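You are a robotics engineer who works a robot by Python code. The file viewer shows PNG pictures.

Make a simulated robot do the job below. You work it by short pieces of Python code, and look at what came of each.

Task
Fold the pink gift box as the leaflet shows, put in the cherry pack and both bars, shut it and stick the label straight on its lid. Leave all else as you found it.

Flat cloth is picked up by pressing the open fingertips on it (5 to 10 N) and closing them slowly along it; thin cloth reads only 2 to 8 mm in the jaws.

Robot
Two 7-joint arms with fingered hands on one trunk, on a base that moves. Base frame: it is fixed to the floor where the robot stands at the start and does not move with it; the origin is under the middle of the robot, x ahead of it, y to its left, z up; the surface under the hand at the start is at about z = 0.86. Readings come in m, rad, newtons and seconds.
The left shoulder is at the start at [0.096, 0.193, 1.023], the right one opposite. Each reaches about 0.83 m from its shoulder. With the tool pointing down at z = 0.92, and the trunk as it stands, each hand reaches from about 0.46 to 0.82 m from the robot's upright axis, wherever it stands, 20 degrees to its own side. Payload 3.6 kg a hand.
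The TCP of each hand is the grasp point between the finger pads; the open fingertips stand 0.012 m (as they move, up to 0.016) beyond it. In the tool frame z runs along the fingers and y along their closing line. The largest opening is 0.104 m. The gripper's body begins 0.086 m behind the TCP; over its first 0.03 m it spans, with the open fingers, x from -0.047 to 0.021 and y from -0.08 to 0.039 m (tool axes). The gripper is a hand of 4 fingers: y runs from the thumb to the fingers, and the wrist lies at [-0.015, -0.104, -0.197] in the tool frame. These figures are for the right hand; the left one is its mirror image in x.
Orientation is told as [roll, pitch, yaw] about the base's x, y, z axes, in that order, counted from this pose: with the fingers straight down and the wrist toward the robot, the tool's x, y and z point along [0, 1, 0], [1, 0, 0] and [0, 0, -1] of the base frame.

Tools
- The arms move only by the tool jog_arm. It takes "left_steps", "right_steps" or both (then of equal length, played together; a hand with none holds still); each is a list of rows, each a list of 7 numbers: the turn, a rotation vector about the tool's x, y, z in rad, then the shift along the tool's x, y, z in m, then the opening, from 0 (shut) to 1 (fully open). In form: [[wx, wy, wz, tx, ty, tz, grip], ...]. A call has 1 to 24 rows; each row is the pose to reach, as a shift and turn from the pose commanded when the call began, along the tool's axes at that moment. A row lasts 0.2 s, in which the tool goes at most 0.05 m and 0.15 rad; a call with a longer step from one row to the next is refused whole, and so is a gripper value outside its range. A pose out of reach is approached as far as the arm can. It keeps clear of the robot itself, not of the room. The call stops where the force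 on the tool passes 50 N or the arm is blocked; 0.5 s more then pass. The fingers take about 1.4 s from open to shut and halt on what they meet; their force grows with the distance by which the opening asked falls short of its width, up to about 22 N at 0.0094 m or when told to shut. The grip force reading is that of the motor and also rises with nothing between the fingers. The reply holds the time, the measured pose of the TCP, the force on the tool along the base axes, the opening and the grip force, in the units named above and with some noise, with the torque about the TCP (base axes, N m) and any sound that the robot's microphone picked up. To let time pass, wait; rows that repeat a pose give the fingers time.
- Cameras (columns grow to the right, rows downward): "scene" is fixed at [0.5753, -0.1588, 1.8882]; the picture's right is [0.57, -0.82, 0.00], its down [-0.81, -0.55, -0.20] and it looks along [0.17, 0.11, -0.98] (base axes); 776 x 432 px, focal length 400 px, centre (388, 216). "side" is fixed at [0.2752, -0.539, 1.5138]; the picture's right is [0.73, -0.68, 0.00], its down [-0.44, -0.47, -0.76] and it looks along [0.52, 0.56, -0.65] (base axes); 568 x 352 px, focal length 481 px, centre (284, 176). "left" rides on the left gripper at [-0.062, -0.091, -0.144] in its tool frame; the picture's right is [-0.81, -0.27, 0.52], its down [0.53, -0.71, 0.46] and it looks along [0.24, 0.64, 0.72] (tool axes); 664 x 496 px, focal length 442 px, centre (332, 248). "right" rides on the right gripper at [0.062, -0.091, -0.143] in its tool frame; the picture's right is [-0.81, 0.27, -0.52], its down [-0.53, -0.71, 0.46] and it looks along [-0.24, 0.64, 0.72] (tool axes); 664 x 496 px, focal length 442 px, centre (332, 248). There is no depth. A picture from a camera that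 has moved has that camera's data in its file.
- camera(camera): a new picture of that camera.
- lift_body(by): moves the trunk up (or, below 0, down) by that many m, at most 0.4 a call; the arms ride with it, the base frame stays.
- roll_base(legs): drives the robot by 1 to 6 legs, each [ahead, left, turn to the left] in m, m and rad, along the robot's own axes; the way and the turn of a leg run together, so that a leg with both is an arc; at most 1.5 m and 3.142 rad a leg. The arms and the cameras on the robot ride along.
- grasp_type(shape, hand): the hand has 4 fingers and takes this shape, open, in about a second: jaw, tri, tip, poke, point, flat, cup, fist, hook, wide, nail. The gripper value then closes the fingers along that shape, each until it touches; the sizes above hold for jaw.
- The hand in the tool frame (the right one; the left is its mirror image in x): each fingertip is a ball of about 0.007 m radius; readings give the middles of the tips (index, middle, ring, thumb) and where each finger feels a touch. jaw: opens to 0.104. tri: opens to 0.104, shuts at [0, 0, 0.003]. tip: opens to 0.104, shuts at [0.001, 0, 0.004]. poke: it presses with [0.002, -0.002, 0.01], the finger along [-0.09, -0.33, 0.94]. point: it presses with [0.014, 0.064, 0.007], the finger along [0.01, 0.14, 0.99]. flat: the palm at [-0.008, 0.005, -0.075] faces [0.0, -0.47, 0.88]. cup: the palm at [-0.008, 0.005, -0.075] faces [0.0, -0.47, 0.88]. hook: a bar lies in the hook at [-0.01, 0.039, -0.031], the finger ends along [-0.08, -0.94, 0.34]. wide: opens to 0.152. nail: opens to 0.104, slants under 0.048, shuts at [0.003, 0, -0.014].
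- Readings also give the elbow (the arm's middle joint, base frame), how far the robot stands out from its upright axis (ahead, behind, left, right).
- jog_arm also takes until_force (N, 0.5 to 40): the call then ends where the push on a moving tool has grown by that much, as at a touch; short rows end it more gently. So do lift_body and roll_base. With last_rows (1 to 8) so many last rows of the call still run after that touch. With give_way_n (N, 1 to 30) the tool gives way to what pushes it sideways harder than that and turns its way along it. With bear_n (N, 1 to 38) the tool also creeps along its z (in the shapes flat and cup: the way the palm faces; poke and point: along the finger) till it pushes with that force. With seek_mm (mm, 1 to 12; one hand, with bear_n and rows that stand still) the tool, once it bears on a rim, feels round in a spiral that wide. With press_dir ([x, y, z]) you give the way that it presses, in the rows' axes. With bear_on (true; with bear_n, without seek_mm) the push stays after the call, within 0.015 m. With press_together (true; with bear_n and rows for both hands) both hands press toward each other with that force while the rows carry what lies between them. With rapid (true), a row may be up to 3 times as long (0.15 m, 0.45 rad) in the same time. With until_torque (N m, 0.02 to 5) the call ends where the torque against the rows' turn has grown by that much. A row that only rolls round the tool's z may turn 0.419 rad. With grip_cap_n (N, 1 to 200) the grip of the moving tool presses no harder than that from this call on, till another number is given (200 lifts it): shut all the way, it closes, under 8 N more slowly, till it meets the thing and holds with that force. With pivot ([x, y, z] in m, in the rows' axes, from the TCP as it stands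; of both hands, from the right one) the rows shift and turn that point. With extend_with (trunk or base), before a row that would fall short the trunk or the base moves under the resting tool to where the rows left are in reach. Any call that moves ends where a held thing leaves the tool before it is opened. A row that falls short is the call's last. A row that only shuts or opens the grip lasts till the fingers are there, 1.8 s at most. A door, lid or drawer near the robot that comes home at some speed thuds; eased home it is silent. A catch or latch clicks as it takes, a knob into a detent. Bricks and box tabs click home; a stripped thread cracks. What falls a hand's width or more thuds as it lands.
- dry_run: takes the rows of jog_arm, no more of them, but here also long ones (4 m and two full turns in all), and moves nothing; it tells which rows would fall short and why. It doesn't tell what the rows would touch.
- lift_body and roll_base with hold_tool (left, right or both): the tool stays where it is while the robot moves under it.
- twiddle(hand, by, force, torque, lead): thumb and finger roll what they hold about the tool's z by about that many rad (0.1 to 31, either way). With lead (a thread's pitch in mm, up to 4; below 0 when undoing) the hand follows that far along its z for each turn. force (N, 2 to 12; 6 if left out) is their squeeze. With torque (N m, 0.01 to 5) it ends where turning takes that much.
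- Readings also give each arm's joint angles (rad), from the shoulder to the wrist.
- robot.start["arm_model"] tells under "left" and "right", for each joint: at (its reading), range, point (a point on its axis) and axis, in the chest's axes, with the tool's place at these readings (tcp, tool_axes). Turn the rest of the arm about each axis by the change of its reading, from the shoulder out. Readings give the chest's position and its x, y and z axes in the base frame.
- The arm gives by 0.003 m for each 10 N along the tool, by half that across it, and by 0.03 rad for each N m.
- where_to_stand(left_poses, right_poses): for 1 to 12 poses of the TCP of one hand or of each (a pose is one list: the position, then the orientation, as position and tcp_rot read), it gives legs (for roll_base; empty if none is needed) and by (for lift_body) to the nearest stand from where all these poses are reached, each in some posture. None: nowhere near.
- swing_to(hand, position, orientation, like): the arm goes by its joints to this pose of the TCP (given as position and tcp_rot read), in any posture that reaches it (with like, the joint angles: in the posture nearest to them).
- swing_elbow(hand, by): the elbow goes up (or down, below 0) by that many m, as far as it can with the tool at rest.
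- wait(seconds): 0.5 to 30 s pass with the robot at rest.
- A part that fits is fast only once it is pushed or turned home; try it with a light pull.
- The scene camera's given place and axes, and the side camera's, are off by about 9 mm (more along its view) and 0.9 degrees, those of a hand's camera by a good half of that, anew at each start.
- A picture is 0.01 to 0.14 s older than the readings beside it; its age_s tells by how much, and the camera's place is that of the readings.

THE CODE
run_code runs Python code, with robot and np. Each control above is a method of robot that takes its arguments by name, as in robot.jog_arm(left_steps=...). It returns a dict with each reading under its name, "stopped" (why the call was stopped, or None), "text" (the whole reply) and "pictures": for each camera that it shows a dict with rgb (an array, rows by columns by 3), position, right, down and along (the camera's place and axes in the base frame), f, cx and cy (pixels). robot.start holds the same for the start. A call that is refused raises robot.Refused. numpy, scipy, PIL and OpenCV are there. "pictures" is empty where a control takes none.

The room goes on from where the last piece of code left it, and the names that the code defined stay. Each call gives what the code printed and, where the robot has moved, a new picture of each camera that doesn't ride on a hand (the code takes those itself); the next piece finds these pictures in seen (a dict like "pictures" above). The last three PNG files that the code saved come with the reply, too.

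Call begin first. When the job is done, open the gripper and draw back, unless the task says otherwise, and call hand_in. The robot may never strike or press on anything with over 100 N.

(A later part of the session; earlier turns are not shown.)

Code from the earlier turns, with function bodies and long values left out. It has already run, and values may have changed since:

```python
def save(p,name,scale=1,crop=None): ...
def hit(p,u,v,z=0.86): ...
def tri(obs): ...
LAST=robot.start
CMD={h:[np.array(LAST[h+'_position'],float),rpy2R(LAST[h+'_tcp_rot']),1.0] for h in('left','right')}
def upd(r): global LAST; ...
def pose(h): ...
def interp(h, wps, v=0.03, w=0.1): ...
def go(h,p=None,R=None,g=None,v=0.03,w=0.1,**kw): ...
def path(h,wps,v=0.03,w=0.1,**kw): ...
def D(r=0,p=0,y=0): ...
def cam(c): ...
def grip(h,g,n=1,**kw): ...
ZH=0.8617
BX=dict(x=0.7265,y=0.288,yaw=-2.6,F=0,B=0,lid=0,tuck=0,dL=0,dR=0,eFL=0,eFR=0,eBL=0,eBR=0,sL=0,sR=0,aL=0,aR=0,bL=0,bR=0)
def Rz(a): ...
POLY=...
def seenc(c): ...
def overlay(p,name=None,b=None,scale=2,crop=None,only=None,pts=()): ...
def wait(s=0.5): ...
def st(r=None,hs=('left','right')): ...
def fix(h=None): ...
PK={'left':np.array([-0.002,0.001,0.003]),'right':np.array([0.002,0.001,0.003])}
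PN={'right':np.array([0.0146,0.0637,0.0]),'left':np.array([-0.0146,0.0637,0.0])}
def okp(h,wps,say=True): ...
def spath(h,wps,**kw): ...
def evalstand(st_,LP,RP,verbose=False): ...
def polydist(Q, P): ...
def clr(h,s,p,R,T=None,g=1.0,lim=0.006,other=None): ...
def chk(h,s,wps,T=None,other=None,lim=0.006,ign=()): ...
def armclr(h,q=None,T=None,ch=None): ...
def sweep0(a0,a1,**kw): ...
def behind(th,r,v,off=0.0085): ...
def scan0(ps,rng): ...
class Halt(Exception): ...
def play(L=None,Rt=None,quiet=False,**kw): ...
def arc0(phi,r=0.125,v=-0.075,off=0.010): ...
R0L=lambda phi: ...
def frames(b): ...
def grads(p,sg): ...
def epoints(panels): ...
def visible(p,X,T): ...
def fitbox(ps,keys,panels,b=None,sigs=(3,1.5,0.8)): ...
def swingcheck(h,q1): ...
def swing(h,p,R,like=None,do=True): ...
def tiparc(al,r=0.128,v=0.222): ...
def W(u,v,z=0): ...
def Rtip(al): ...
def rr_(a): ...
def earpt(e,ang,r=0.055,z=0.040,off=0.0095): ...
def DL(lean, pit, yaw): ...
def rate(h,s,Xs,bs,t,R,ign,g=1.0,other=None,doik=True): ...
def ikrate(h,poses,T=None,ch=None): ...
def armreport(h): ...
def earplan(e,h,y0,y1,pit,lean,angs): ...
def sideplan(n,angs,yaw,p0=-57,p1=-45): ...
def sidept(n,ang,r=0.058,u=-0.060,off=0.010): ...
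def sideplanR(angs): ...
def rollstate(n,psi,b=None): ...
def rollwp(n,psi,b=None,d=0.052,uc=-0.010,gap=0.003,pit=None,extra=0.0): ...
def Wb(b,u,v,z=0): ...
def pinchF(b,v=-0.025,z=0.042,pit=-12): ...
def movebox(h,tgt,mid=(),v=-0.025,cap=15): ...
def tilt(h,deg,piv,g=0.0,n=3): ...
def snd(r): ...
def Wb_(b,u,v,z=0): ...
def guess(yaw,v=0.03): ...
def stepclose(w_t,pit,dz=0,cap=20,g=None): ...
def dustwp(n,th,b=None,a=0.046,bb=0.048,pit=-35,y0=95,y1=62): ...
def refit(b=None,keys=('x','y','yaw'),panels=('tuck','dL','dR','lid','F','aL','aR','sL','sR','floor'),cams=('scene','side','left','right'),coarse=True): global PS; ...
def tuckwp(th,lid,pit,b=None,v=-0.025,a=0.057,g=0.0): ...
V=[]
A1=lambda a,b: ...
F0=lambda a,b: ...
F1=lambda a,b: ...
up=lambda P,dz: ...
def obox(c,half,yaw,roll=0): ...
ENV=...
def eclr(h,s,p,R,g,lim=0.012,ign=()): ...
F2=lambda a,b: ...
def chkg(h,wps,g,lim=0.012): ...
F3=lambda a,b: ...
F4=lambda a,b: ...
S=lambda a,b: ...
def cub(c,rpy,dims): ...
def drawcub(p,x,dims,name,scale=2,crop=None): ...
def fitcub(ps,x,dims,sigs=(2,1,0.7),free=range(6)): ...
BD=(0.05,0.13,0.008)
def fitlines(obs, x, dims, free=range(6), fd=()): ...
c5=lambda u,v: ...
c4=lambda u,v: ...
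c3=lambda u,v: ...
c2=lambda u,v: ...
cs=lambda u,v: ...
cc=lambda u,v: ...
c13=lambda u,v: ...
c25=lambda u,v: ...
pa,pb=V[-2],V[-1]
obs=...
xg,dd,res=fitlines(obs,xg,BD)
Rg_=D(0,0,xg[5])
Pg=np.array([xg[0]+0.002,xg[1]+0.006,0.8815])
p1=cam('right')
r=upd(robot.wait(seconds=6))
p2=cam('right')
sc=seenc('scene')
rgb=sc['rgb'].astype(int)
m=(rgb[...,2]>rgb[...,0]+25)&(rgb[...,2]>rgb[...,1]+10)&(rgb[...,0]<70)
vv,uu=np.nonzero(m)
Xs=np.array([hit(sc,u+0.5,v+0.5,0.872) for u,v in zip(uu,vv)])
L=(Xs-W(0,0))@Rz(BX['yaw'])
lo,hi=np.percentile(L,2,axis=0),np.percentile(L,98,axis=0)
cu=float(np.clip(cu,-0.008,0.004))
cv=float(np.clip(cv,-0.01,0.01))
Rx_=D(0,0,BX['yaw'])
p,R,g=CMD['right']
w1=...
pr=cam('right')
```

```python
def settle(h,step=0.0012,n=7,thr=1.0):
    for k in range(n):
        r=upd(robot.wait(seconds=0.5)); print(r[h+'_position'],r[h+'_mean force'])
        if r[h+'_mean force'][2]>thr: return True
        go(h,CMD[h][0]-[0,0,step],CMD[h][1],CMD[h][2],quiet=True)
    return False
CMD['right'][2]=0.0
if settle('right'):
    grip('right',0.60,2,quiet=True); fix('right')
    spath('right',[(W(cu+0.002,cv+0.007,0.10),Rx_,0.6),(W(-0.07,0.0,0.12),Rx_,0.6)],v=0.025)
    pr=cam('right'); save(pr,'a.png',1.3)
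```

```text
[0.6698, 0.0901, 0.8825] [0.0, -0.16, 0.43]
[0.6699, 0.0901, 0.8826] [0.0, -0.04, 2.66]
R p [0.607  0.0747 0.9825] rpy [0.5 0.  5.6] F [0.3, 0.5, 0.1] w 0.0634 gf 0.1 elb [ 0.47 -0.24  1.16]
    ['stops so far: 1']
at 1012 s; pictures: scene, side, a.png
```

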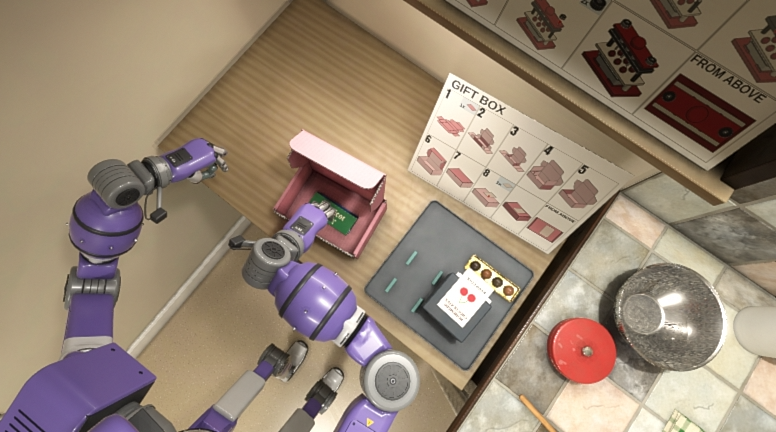

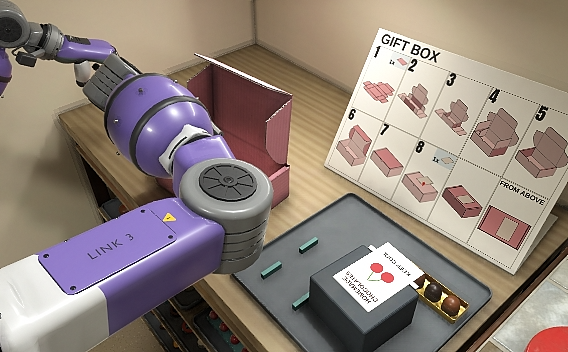

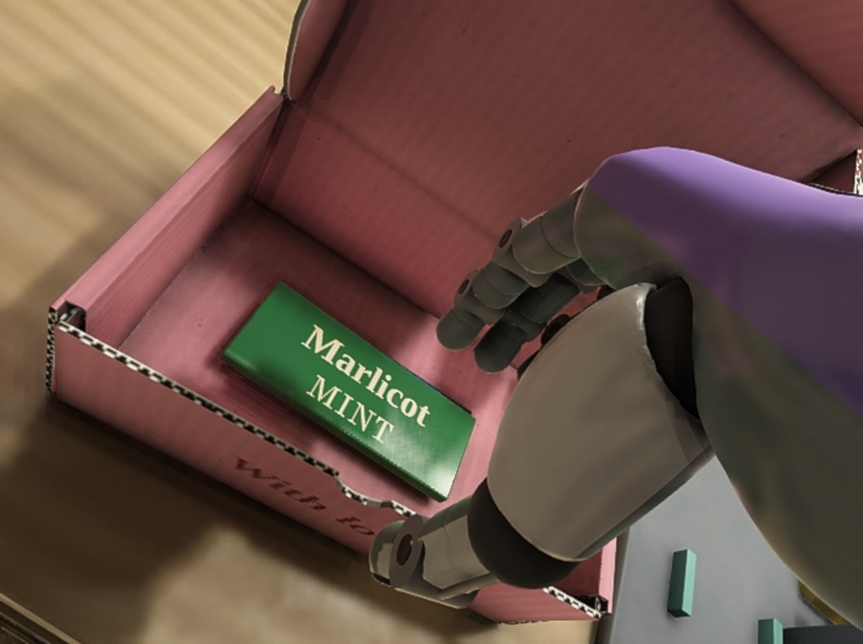

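```python
ENV.pop('green',None)
for y,lean,pit,z in ((-0.378,15,0,0.884),(-0.374,20,0,0.886),(-0.370,25,0,0.888),(-0.366,30,0,0.889),(-0.366,25,6,0.889),(-0.362,30,6,0.890)):
    R=DL(lean,pit,-2.6); P=np.array([0.762+(y+0.344)*0.045,y,z])
    Rp=DL(lean,pit,BX['yaw']); Pp=W(-0.005,y+0.344,z-0.8638+0.021)
    print(y,lean,pit,eclr('right','jaw',P,R,0.54,0.011,ign=('pack',)),'| box',clr('right','jaw',Pp,Rp,BX,0.54,0.015),clr('right','jaw',Pp+[0,0,0.07],Rp,BX,0.54,0.015))
    if pit==0 and lean in(20,25):
        for s in [(0.10,-0.0586,0,1.221),(0.14,-0.0586,0,1.221),(0.14,-0.08,0,1.221),(0.14,-0.0586,-0.1,1.221)]: print('   ',s,round(evalstand(s,[],[(P+[0.02,0,0.09],R),(P,R)]),2),round(evalstand(s,[],[(Pp+[-0.06,0,0.09],Rp),(Pp,Rp)]),2))
```

```text
-0.378 15 0 {'disp:th': 9, 'disp:th2': 9, 'tray:midT': 7, 'tray:ringT': 6, 'tray:thT': 11, 'rimR:ring2': 8, 'rimR:ringT': 9} | box {'dR:palmT': 11} {'dR:palmT': 8, 'dR:ring': 14}
-0.374 20 0 {'disp:th': 9, 'disp:th2': 8, 'tray:midT': 8, 'tray:ringT': 5} | box {'dR:palmT': 10, 'dR:ring': 15} {'dR:palmT': 5, 'dR:ring': 12}
    (0.1, -0.0586, 0, 1.221) 0.32 0.41
    (0.14, -0.0586, 0, 1.221) 0.18 0.33
    (0.14, -0.08, 0, 1.221) 0.14 0.33
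    (0.14, -0.0586, -0.1, 1.221) 0.21 0.38
-0.37 25 0 {'disp:th': 8, 'disp:th2': 8, 'tray:midT': 9, 'tray:ringT': 5} | box {'dR:palmT': 10, 'dR:ring': 14} {'dR:palm2': 15, 'dR:palmT': 4, 'dR:ring': 11}
    (0.1, -0.0586, 0, 1.221) 0.32 0.47
    (0.14, -0.0586, 0, 1.221) 0.16 0.39
    (0.14, -0.08, 0, 1.221) 0.12 0.4
    (0.14, -0.0586, -0.1, 1.221) 0.2 0.44
-0.366 30 0 {'disp:th': 8, 'disp:th2': 8, 'tray:midT': 10, 'tray:ringT': 4} | box {'dR:palmT': 11, 'dR:ring': 15} {'dR:palm2': 14, 'dR:palmT': 2, 'dR:ring': 9}
-0.366 25 6 {'disp:th': 10, 'disp:th2': 10, 'tray:midT': 7, 'tray:ring2': 10, 'tray:ringT': 3} | box {'dR:palm2': 10, 'dR:palmT': 9} {'dR:palm2': 8, 'dR:palmT': 6}
-0.362 30 6 {'disp:th': 10, 'disp:th2': 9, 'tray:midT': 7, 'tray:ring2': 8, 'tray:ringT': 2} | box {'dR:palm2': 11, 'dR:palmT': 9} {'dR:palm2': 6, 'dR:palmT': 5, 'dR:ring': 15}
at 1012 s; pictures: none, as the robot has not moved
```

```python
sc=seenc('scene')
save(V[3],'a.png',4,(464,380,664,496)); save(sc,'b.png',8,(535,305,630,395)); save(V[1],'c.png',3,(360,400,664,496))
```

```text
at 1012 s; pictures: a.png, b.png, c.png
```

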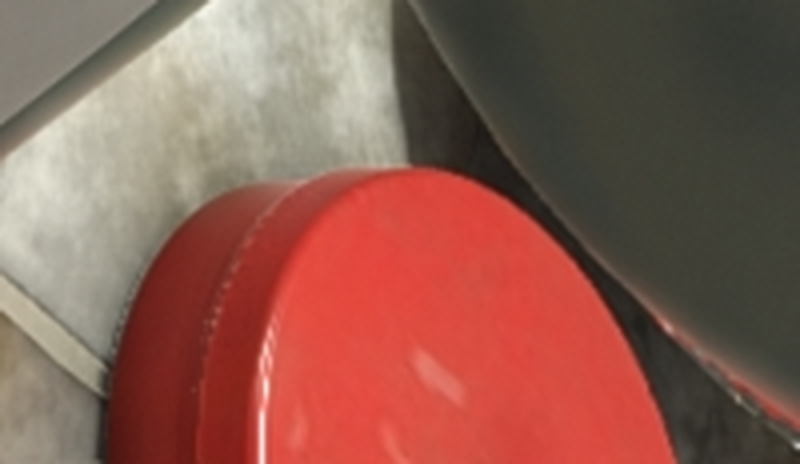

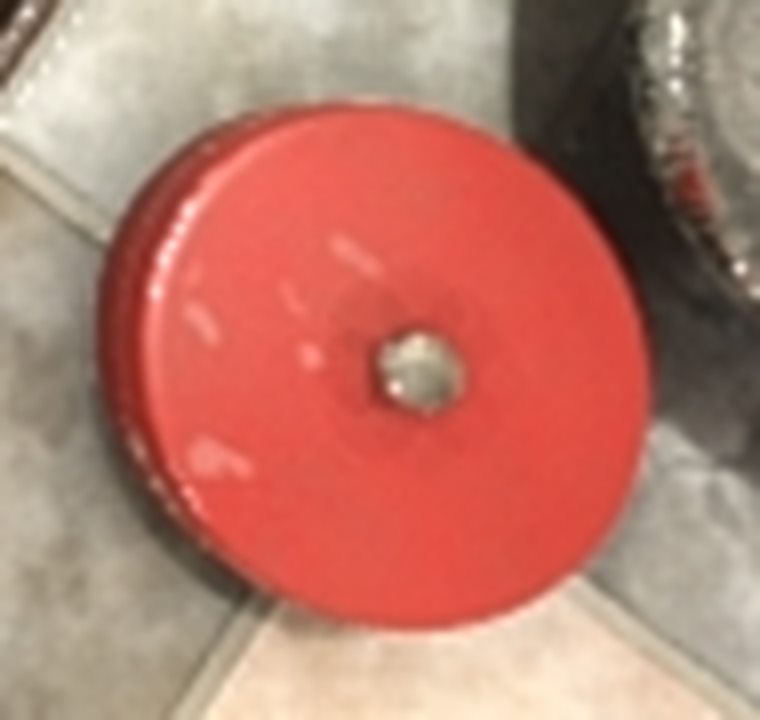

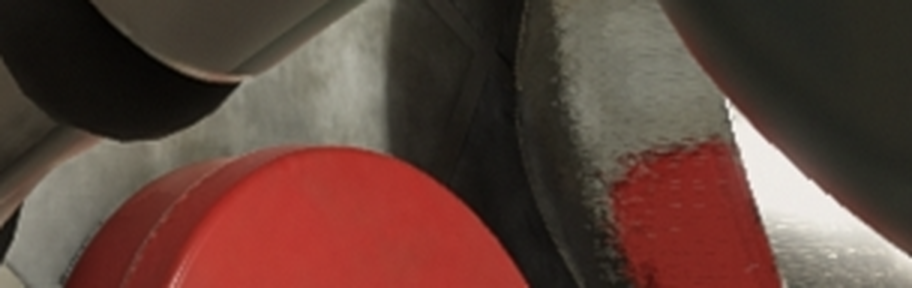

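```python
for o in ([(V[3],464+437/4,380+377/4),(sc,535+355/8,305+255/8)],[(V[3],464+395/4,380+442/4),(sc,535+292/8,305+298/8)]):
    X,e=tri(o); print(X.round(3),np.round(e,1))
zt=X[2]; print('pot centre',hit(sc,535+398/8,305+368/8,zt).round(3))
Rp=DL(25,0,-2.6); Pk=np.array([0.761,-0.370,0.887])
wr=[(W(-0.08,-0.12,0.15),D(0,0,5),0.6),(np.array([0.68,-0.25,1.04]),DL(10,0,0),0.54),(Pk+[0.025,-0.01,0.125],Rp,0.54)]
print(chk('right','jaw',wr,lim=0.012)); spath('right',wr,v=0.03); print(LAST['right_joint angles'])
wait(0.5); V.append(cam('right')); save(V[-1],'r.png',2.5,(100,200,480,496))
```

```text
[ 0.75  -0.56   0.957] [2.  0.7]
[ 0.73  -0.551  0.957] [3.1 1. ]
pot centre [ 0.729 -0.585  0.957]
{}
R p [ 0.7888 -0.3797  1.0105] rpy [25.3  0.  -2.1] F [1.2, -0.4, -0.2] w 0.0568 gf 0.0 elb [ 0.39 -0.46  1.16]
    ['stops so far: 1']
[1.71, 0.794, -1.07, 0.894, 1.593, -0.995, 0.129]
at 1017 s; pictures: scene, side, r.png
```

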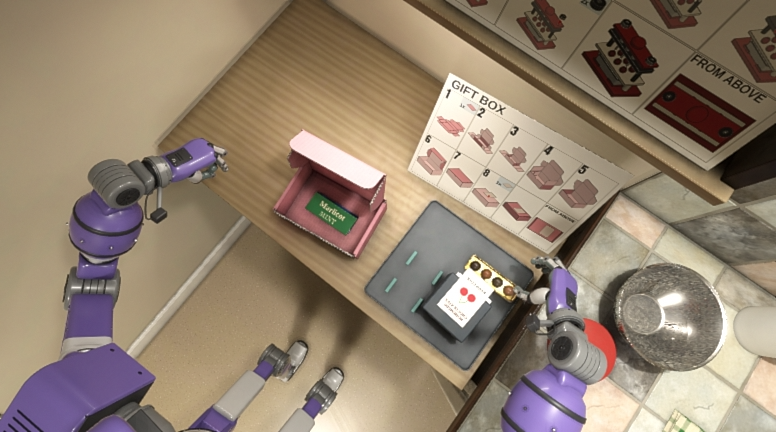

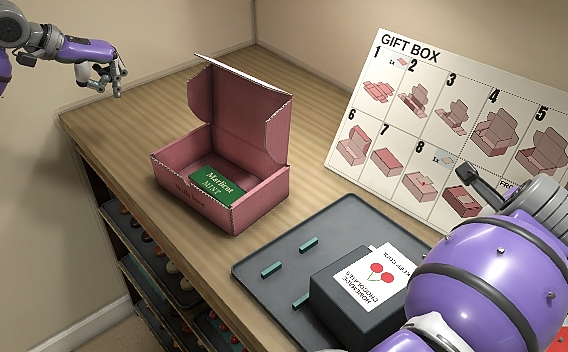

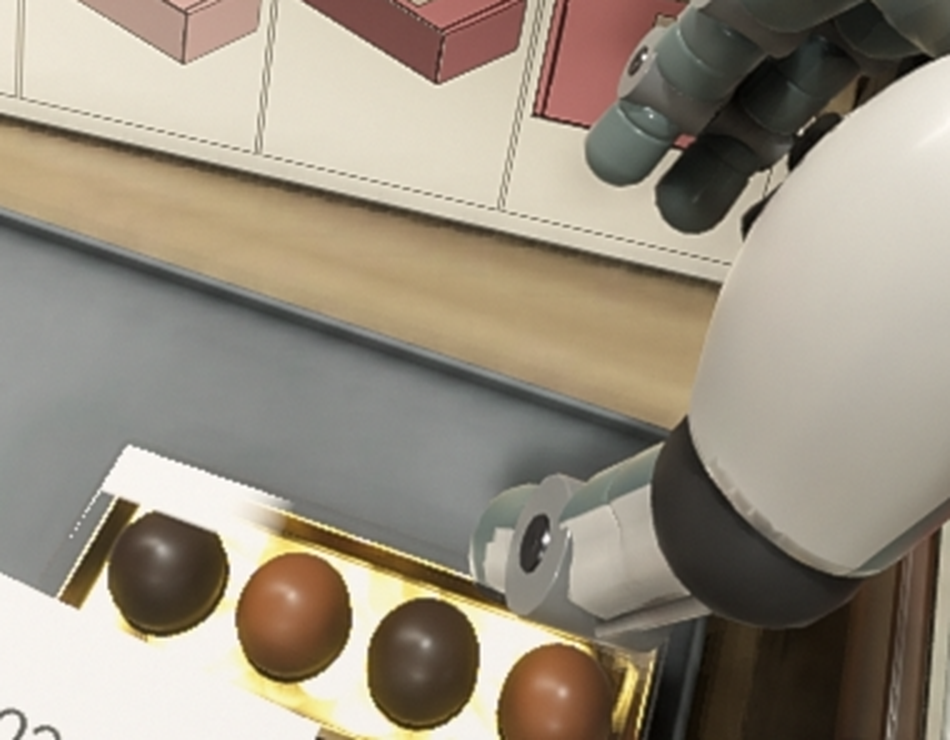

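```python
pv=V[-1]
for z in (0.882,0.89,0.90,0.905,0.91): print(z,'cover FL',hit(pv,*c25(130,445),z).round(4),'rim FL',hit(pv,*c25(112,497),z).round(4),'rim FR',hit(pv,*c25(660,652),z).round(4))
ENV['pack']=obox([0.762,-0.344,0.883],[0.022,0.069,0.019],-2.6)
for d in (0.10,0.07,0.05,0.03,0.015,0): print(d,eclr('right','jaw',Pk-Rp@[0,0,d],Rp,0.56,0.012))
spath('right',[(Pk-Rp@[0,0,0.11],Rp,0.56),(Pk-Rp@[0,0,0.05],Rp,0.56)],v=0.015); wait(0.5)
V.append(cam('right')); save(V[-1],'r.png',2.5,(100,200,480,496))
```

```text
0.882 cover FL [ 0.7894 -0.2711  0.882 ] rim FL [ 0.7761 -0.2735  0.882 ] rim FR [ 0.7786 -0.4135  0.882 ]
0.89 cover FL [ 0.7868 -0.2741  0.89  ] rim FL [ 0.7738 -0.2764  0.89  ] rim FR [ 0.7762 -0.4125  0.89  ]
0.9 cover FL [ 0.7835 -0.2779  0.9   ] rim FL [ 0.771  -0.2801  0.9   ] rim FR [ 0.7733 -0.4113  0.9   ]
0.905 cover FL [ 0.7818 -0.2797  0.905 ] rim FL [ 0.7695 -0.2819  0.905 ] rim FR [ 0.7718 -0.4106  0.905 ]
0.91 cover FL [ 0.7802 -0.2816  0.91  ] rim FL [ 0.7681 -0.2838  0.91  ] rim FR [ 0.7704 -0.41    0.91  ]
0.1 {}
0.07 {}
0.05 {}
0.03 {'pack:idxT': 11, 'pack:midT': 8, 'pack:ringT': 7, 'pack:thT': 10}
0.015 {'disp:th': 10, 'disp:th2': 9, 'pack:idxT': 7, 'pack:midT': 7, 'pack:ringT': 7, 'pack:th2': 12, 'pack:thT': 7}
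0 {'disp:th': 8, 'disp:th2': 8, 'pack:idxT': 7, 'pack:midT': 7, 'pack:ringT': 7, 'pack:th2': 11, 'pack:thT': 7, 'tray:midT': 8, 'tray:ring2': 12, 'tray:ringT': 4}
R p [ 0.7625 -0.3902  0.9296] rpy [25.2 -0.1 -2.2] F [0.2, 0.9, 0.4] w 0.0581 gf 0.1 elb [ 0.36 -0.47  1.13]
    ['stops so far: 1']
at 1019 s; pictures: scene, side, r.png
```

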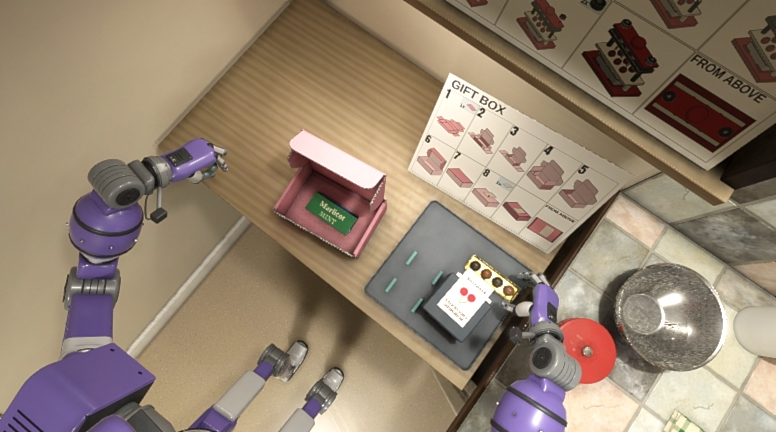

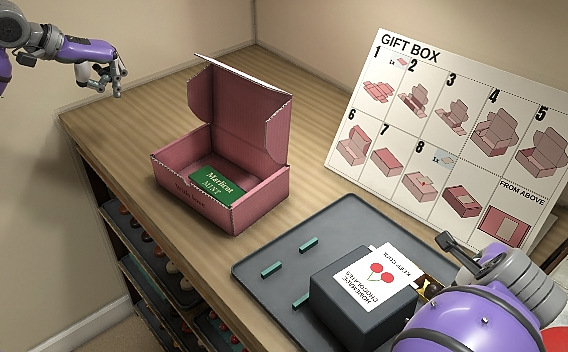

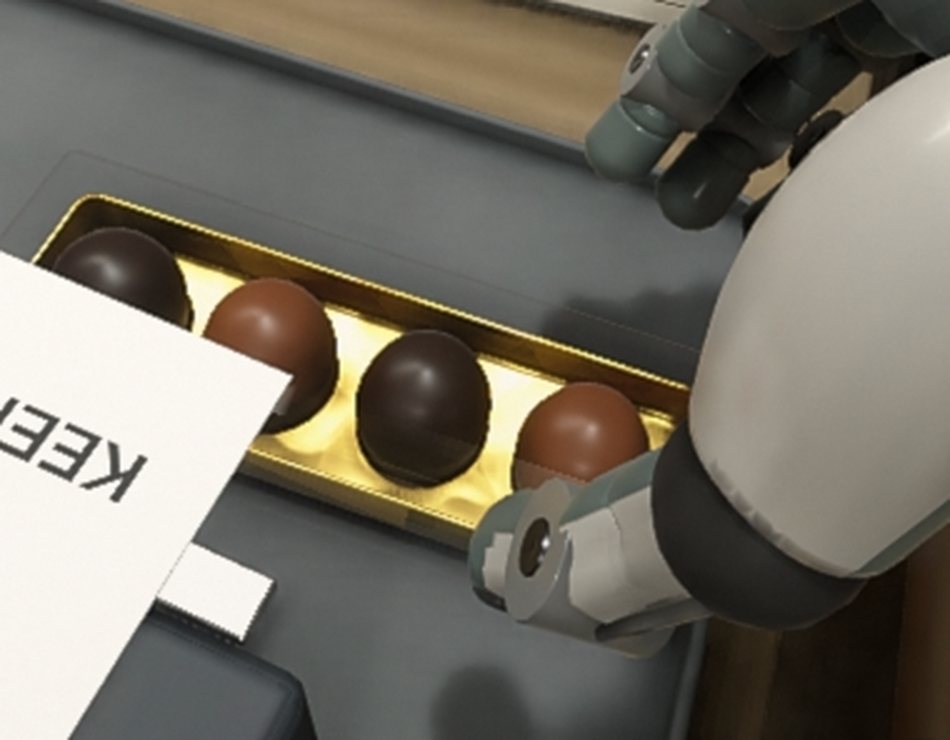

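```python
pw=V[-1]
for nm,o in {'rim FL':[(pw,*c25(88,192)),A1(432,92),F0(497,514)],'cover FL':[(pw,*c25(70,150)),(pv,*c25(130,445))],'label FR':[(pw,*c25(291,376)),A1(621,468)],'peel R far':[(pw,*c25(275,581)),A1(550,628)],'disp FR':[(pw,*c25(303,683)),A1(537,712)]}.items():
    X,e=tri(o); print(nm,X.round(4),np.round(e,1))
for u,v in [(250,233),(685,386),(250,453),(470,532)]: print('rim',hit(pw,*c25(u,v),0.880).round(4))
for z in (0.89,0.895,0.90): print(hit(pw,*c25(70,150),z).round(4),hit(pw,*c25(690,349),z).round(4))
print(hit(pw,*c25(291,376),0.942).round(4),hit(pw,*c25(275,581),0.941).round(4),hit(pw,*c25(303,683),0.939).round(4))
```

```text
rim FL [ 0.786  -0.2757  0.879 ] [2.7 2.6 0.9]
cover FL [ 0.7869 -0.2743  0.89  ] [0.5 0.4]
label FR [ 0.7346 -0.3498  0.9346] [2.8 1.5]
peel R far [ 0.7079 -0.359   0.9355] [4.9 2.5]
disp FR [ 0.6983 -0.3665  0.9333] [5.4 2.6]
rim [ 0.7854 -0.314   0.88  ]
rim [ 0.7787 -0.411   0.88  ]
rim [ 0.7407 -0.3343  0.88  ]
rim [ 0.7382 -0.3779  0.88  ]
[ 0.7871 -0.2745  0.89  ] [ 0.7815 -0.4095  0.89  ]
[ 0.784  -0.2775  0.895 ] [ 0.7785 -0.4089  0.895 ]
[ 0.7809 -0.2804  0.9   ] [ 0.7756 -0.4084  0.9   ]
[ 0.7303 -0.3518  0.942 ] [ 0.7051 -0.3604  0.941 ] [ 0.6958 -0.3678  0.939 ]
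at 1019 s; pictures: none, as the robot has not moved
```

```python
Pk=np.array([0.7605,-0.370,0.885])
go('right',Pk,Rp,0.56,v=0.003,until_force=2.5); 
if not LAST['stopped'] or np.linalg.norm(pose('right')[0]-Pk)<0.004:
    grip('right',0.0,2,grip_cap_n=14); print(LAST['right_fingertips'])
    p0_=cam('right')
    go('right',CMD['right'][0]+[0.002,0,0.009],Rp,0.0,v=0.003)
    p1=cam('right'); r=upd(robot.wait(seconds=5)); print(r['right_mean force'],r['right_torque'],r['right_grip_width'],r['right_touch'],r['stopped'])
    p2=cam('right')
    save(p0_,'a.png',2,(0,130,480,456)); save(p1,'b.png',2,(0,130,480,456)); save(p2,'c.png',2,(0,130,480,456))
```

```text
R p [ 0.7633 -0.3704  0.8851] rpy [25.  -0.1 -2.3] F [0.2, -0.3, 0.9] w 0.0581 gf 0.1 elb [ 0.37 -0.46  1.11]
    ['right_touch: [-, -, [-0.0311, 0.0367, 0.008], -]', 'stops so far: 1', "stopped in row 18 (right hand): the force on the tool changed by as much as was asked; the commanded pose now lies on the row's line, as far along as the tool got"]
R p [ 0.7616 -0.3717  0.885 ] rpy [25.  -0.1 -2.2] F [-0.8, 0.9, 1.0] w 0.0369 gf 13.8 elb [ 0.37 -0.46  1.11]
    ['left_mean force: [-0.06, -0.05, -0.21]', 'right_mean force: [0.1, 0.05, 0.29]', 'right_touch: [[0.006, 0.02, 0.0038], [-0.011, 0.0189, 0.0046], [-0.0281, 0.0191, 0.002], [0.0005, -0.0221, 0.0032]]', 'stops so far: 1']
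[[0.0066, 0.0249, 0.0047], [-0.0116, 0.0239, 0.0041], [-0.027, 0.0232, 0.0002], [0.0005, -0.0277, 0.0033]]
R p [ 0.7646 -0.3699  0.8919] rpy [25.1 -0.1 -2.7] F [0.0, 0.5, -0.8] w 0.0365 gf 14.2 elb [ 0.37 -0.46  1.11]
    ['right_touch: [[0.0054, 0.02, 0.0039], [-0.0097, 0.0193, 0.0045], [-0.0263, 0.0175, -0.0003], [0.0011, -0.024, 0.0029]]', 'stops so far: 1']
[0.08, -0.02, -0.7] [-0.03, -0.02, 0.01] 0.0348 [[0.0046, 0.0194, 0.0044], [-0.0115, 0.0187, 0.0042], [-0.0265, 0.0177, 0.0], [-0.0009, -0.024, 0.0036]] None
at 1031 s; pictures: scene, side, a.png, b.png, c.png
```

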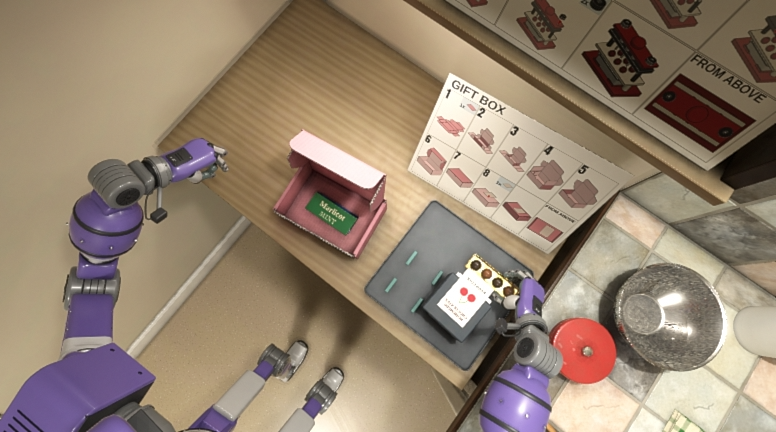

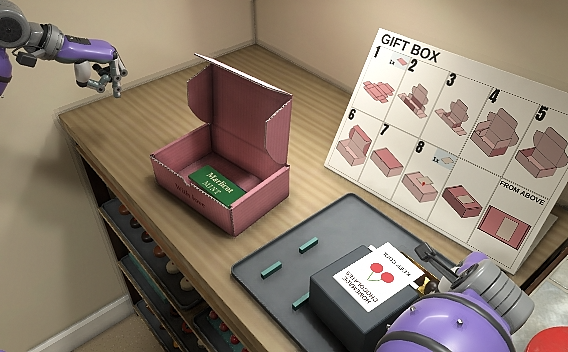

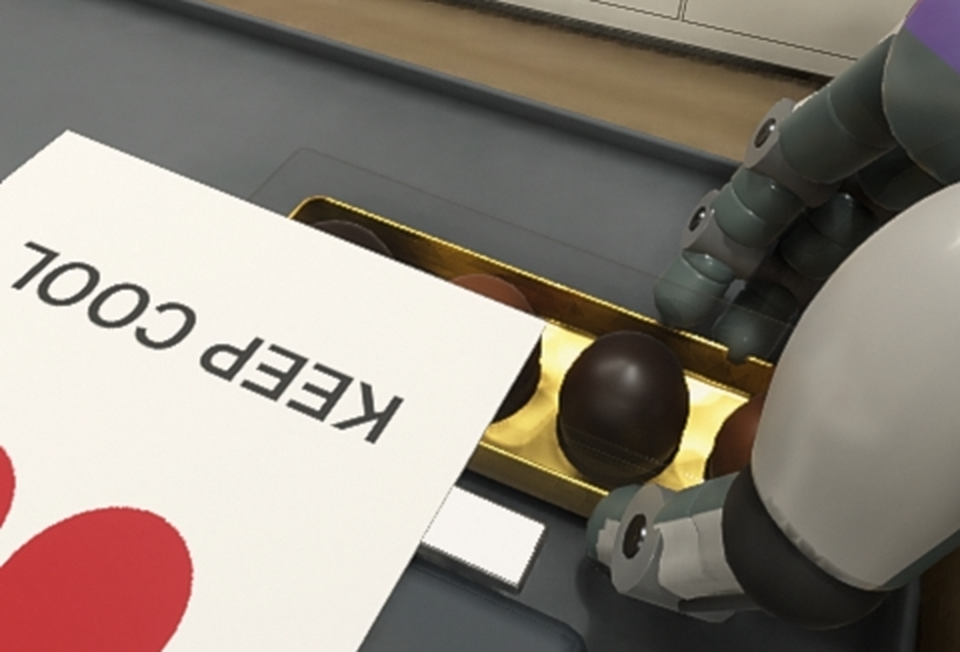

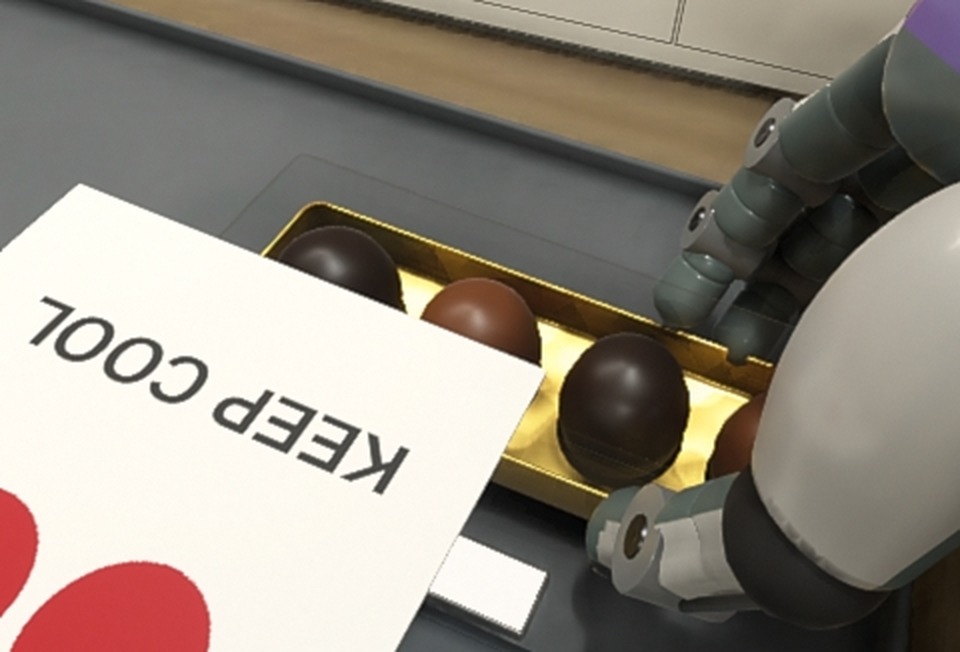

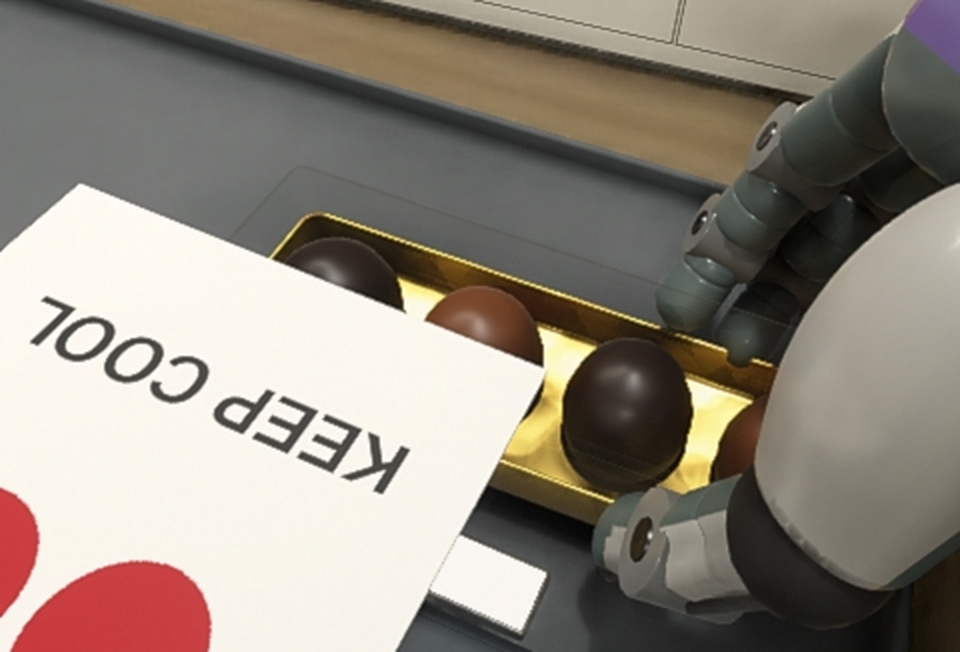

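```python
import inspect
print(ENV.keys(),ZH,PK,PN)
st()
```

```text
dict_keys(['disp', 'peel', 'label', 'rib1', 'rib2', 'pack', 'tray', 'rimfar', 'rimL', 'rimR', 'rib3', 'rib4']) 0.8617 {'left': array([-0.002,  0.001,  0.003]), 'right': array([0.002, 0.001, 0.003])} {'right': array([0.0146, 0.0637, 0.    ]), 'left': array([-0.0146,  0.0637,  0.    ])}
L p [0.5988 0.3116 1.0185] rpy [ -0.5 -12.  -11.9] F [0.1, 0.1, 0.5] w 0.0001 gf 0.0 elb [0.23 0.37 1.02]
R p [ 0.7646 -0.3698  0.8919] rpy [25.1 -0.1 -2.7] F [0.6, -0.7, -0.6] w 0.0348 gf 13.8 elb [ 0.37 -0.46  1.11]
    ['left_mean force: [-0.09, -0.09, -0.03]', 'right_mean force: [0.08, -0.02, -0.7]', 'right_touch: [[0.0046, 0.0194, 0.0044], [-0.0115, 0.0187, 0.0042], [-0.0265, 0.0177, 0.0], [-0.0009, -0.024, 0.0036]]', 'stops so far: 1']
at 1031 s; pictures: none, as the robot has not moved
```

```python
Pr=cam('right');Ps=cam('scene');Pd=cam('side');Pl=cam('left')
save(Pr,'a.png',1.5);overlay(Pd,'b.png',scale=2);overlay(Ps,'c.png',scale=3,crop=(200,60,560,330))
print(LAST['right_joint angles'],LAST['robot x, y, heading'],CMD['right'])
```

```text
[1.47, 0.813, -1.082, 0.972, 1.604, -0.759, 0.106] [0.1001, -0.0586, 0.001] [array([ 0.7653, -0.3704,  0.8941]), array([[ 0.0411,  0.999 ,  0.0192],
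       [ 0.9054, -0.0454,  0.4222],
       [ 0.4226,  0.    , -0.9063]]), 0.0]
at 1031 s; pictures: a.png, b.png, c.png
```

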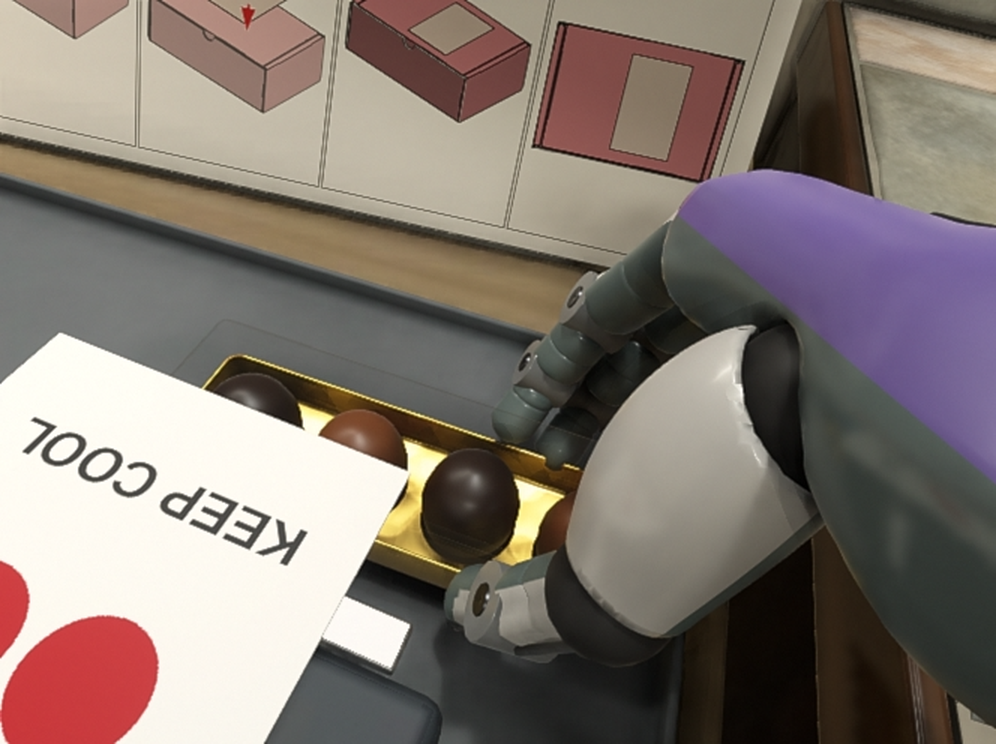

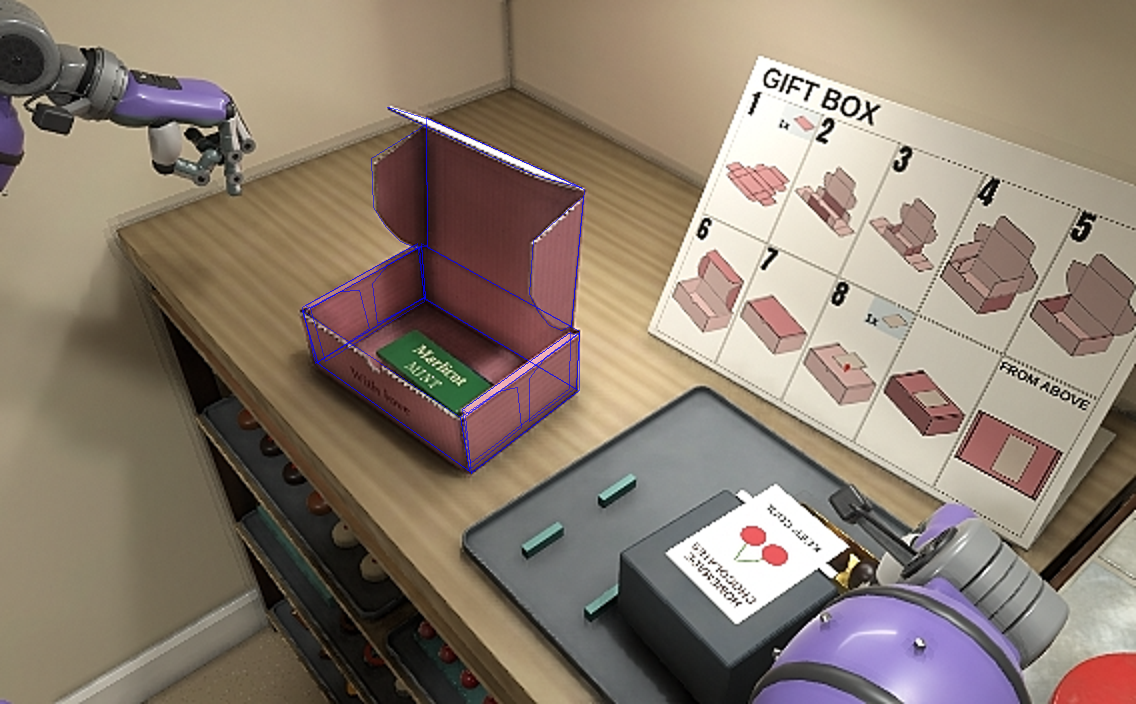

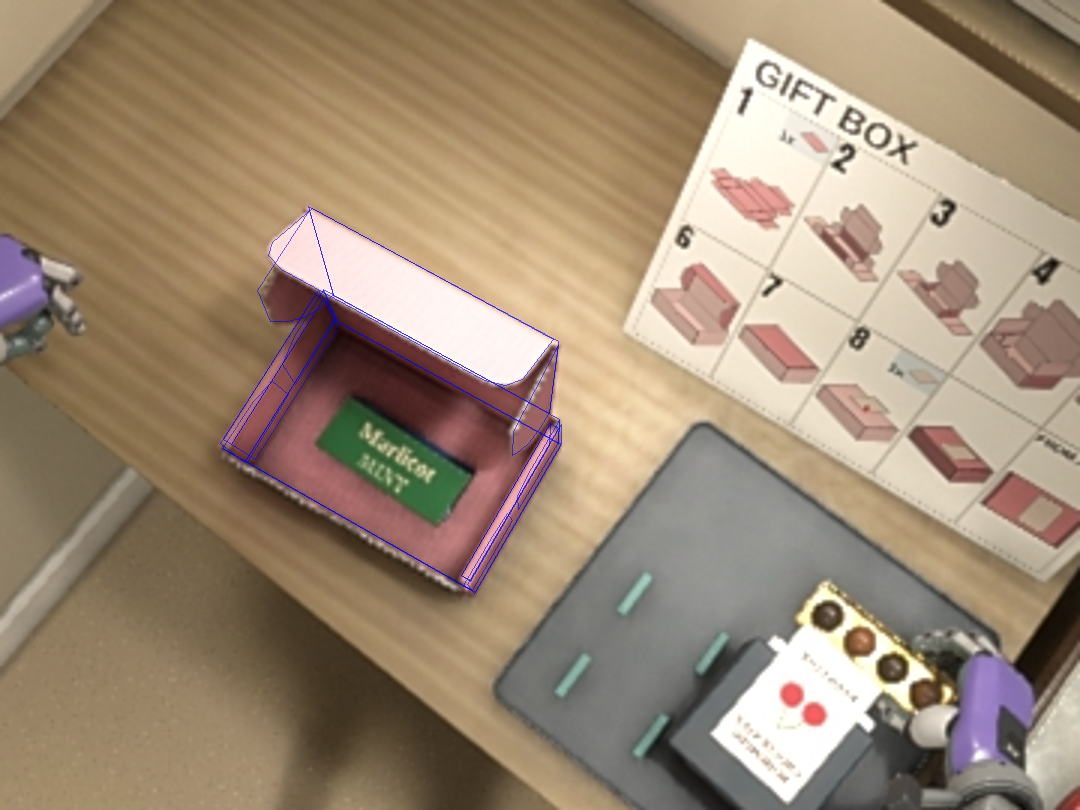

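```python
Rb=DL(25,0,BX['yaw'])
p0=CMD['right'][0].copy()
wps=[(p0+[0.016,0,0.004],Rp,0.0),(p0+[0.018,0,0.085],Rp,0.0),(np.array([0.76,-0.33,1.005]),Rp,0.0),(W(-0.075,-0.24,0.13),Rb,0.0),(W(-0.072,-0.03,0.125),Rb,0.0),(W(-0.03,-0.017,0.112),Rb,0.0),(W(-0.008,-0.017,0.085),Rb,0.0),(W(-0.006,-0.017,0.056),Rb,0.0)]
print(okp('right',wps))
print(chkg('right',wps,0.36,0.015))
print('open',clr('right','jaw',W(-0.005,-0.017,0.043),Rb,BX,0.58,0.012))
# pack clearance
def packpts(p,R):
    Rc=R@Rp.T@Rz(-2.6); c=p+Rc@[0,0.026,-0.007]
    g=np.array([[a,b,cc] for a in(-0.0215,0.0215) for b in np.linspace(-0.069,0.069,15) for cc in(-0.014,0.014)])
    return c+g@Rc.T
T=frames(BX);worst={}
for p,R,_ in interp('right',wps,0.008,0.05):
    X=packpts(p,R)
    for k in POLY:
        d=polydist((X-T[k][:3,3])@T[k][:3,:3],POLY[k]).min()-0.0013; worst[k]=min(worst.get(k,9),d)
    for k in('label','peel','disp'):
        c,hf,Rq=ENV[k];q=np.abs((X-c)@Rq)-hf; d=(np.linalg.norm(np.maximum(q,0),axis=1)+np.minimum(q.max(1),0)).min(); worst[k]=min(worst.get(k,9),d)
    for k,v in eclr('right','jaw',p,R,0.36,0.012,('pack',)).items(): worst[k]=min(worst.get(k,9),v/1000)
print({k:round(v*1000) for k,v in worst.items() if v<0.03})
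print(len(interp('right',wps,0.035,0.1)))
```

```text
True
{'dR:palmT': 11}
open {}
{'F': 25, 'aL': 30, 'bL': 30, 'label': 23}
24
at 1031 s; pictures: scene, side
```

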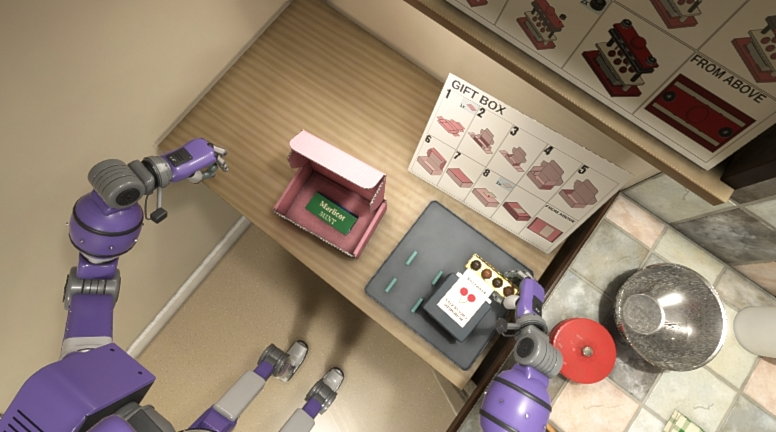

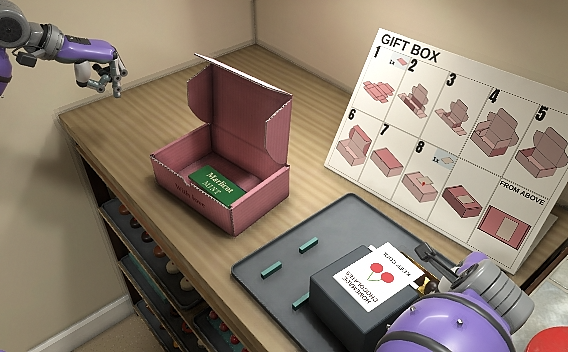

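```python
r=path('right',wps[:6],v=0.033)
print(r['right_touch'],snd(r))
Pr=cam('right')
if r['right_grip_width']>0.028:
    r=path('right',wps[6:],v=0.02)
    print(r['right_touch'],snd(r))
Pr2=cam('right');save(Pr,'a.png');save(Pr2,'b.png');print(LAST['right_joint angles'],armclr('right'))
```

```text
R p [0.6471 0.0644 0.975 ] rpy [25.2  0.3  5.6] F [0.9, 0.3, 0.1] w 0.0347 gf 13.7 elb [ 0.45 -0.31  1.11]
    ['right_touch: [[0.0052, 0.0207, 0.0037], [-0.011, 0.0187, 0.0048], [-0.0267, 0.0174, 0.0001], [-0.0009, -0.0244, 0.0032]]', 'stops so far: 1']
[[0.0052, 0.0207, 0.0037], [-0.011, 0.0187, 0.0048], [-0.0267, 0.0174, 0.0001], [-0.0009, -0.0244, 0.0032]] []
R p [0.6707 0.066  0.9182] rpy [25.2  0.2  5.6] F [0.5, 0.1, -1.2] w 0.0347 gf 14.3 elb [ 0.44 -0.3   1.08]
    ['right_touch: [[0.0046, 0.0197, 0.0037], [-0.0106, 0.0193, 0.0046], [-0.0269, 0.0179, -0.0003], [-0.0015, -0.0237, 0.0033]]', 'stops so far: 1']
[[0.0046, 0.0197, 0.0037], [-0.0106, 0.0193, 0.0046], [-0.0269, 0.0179, -0.0003], [-0.0015, -0.0237, 0.0033]] []
[1.552, 0.241, -1.36, 1.487, 0.681, -1.002, 1.365] ('disp', 98)
at 1037 s; pictures: scene, side, a.png, b.png
```

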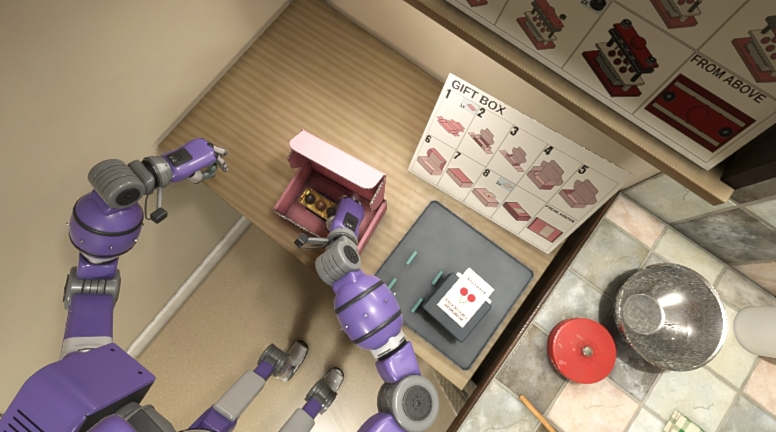

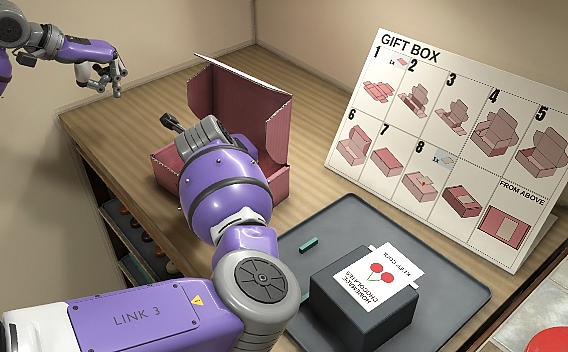

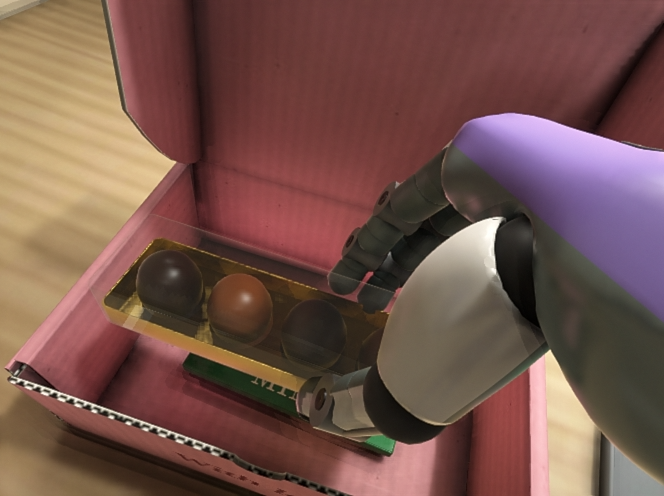

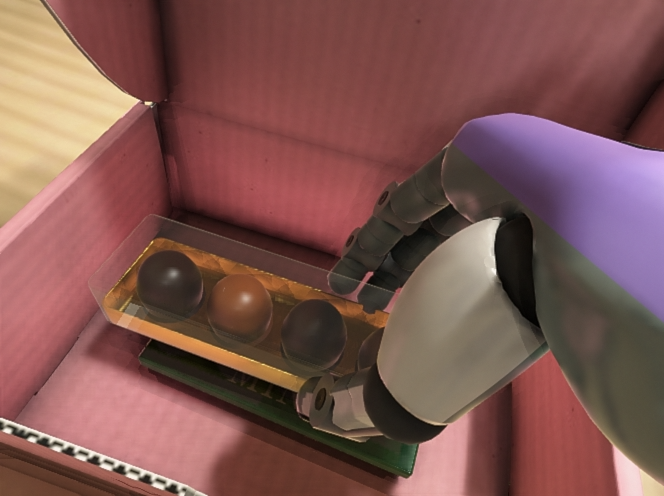

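```python
go('right',W(-0.005,-0.020,0.0465),v=0.006)
print(settle('right',0.0012,8,0.7))
Pr2=cam('right');save(Pr2,'b.png',1.5);st(hs=['right'])
```

```text
R p [0.6718 0.0623 0.9089] rpy [25.2  0.2  5.6] F [-0.6, 0.0, -1.2] w 0.0347 gf 14.3 elb [ 0.44 -0.3   1.09]
    ['right_touch: [[0.0045, 0.0202, 0.0043], [-0.0111, 0.0194, 0.0043], [-0.0267, 0.0182, 0.0], [-0.0012, -0.0235, 0.0032]]', 'stops so far: 1']
[0.6718, 0.0623, 0.9091] [0.08, 0.19, -0.72]
[0.6717, 0.0625, 0.908] [-0.03, 0.09, -0.35]
[0.6725, 0.0621, 0.9063] [-0.07, 0.05, -1.22]
[0.672, 0.0627, 0.9045] [-0.11, 0.29, -0.74]
[0.6705, 0.0624, 0.9034] [0.36, -0.16, -0.8]
[0.6709, 0.0631, 0.9023] [0.08, 0.6, -0.14]
[0.673, 0.0626, 0.9013] [0.01, -0.26, -0.63]
[0.6715, 0.0637, 0.9005] [-0.07, -0.22, -0.92]
False
R p [0.6716 0.0637 0.9002] rpy [25.4  0.1  5.5] F [0.0, 0.0, 1.0] w 0.0347 gf 14.0 elb [ 0.44 -0.3   1.07]
    ['right_touch: [[0.0065, 0.0191, 0.0042], [-0.0106, 0.019, 0.0032], [-0.0266, 0.019, -0.0001], [-0.0011, -0.0242, 0.0027]]', 'stops so far: 1']
at 1046 s; pictures: scene, side, b.png
```

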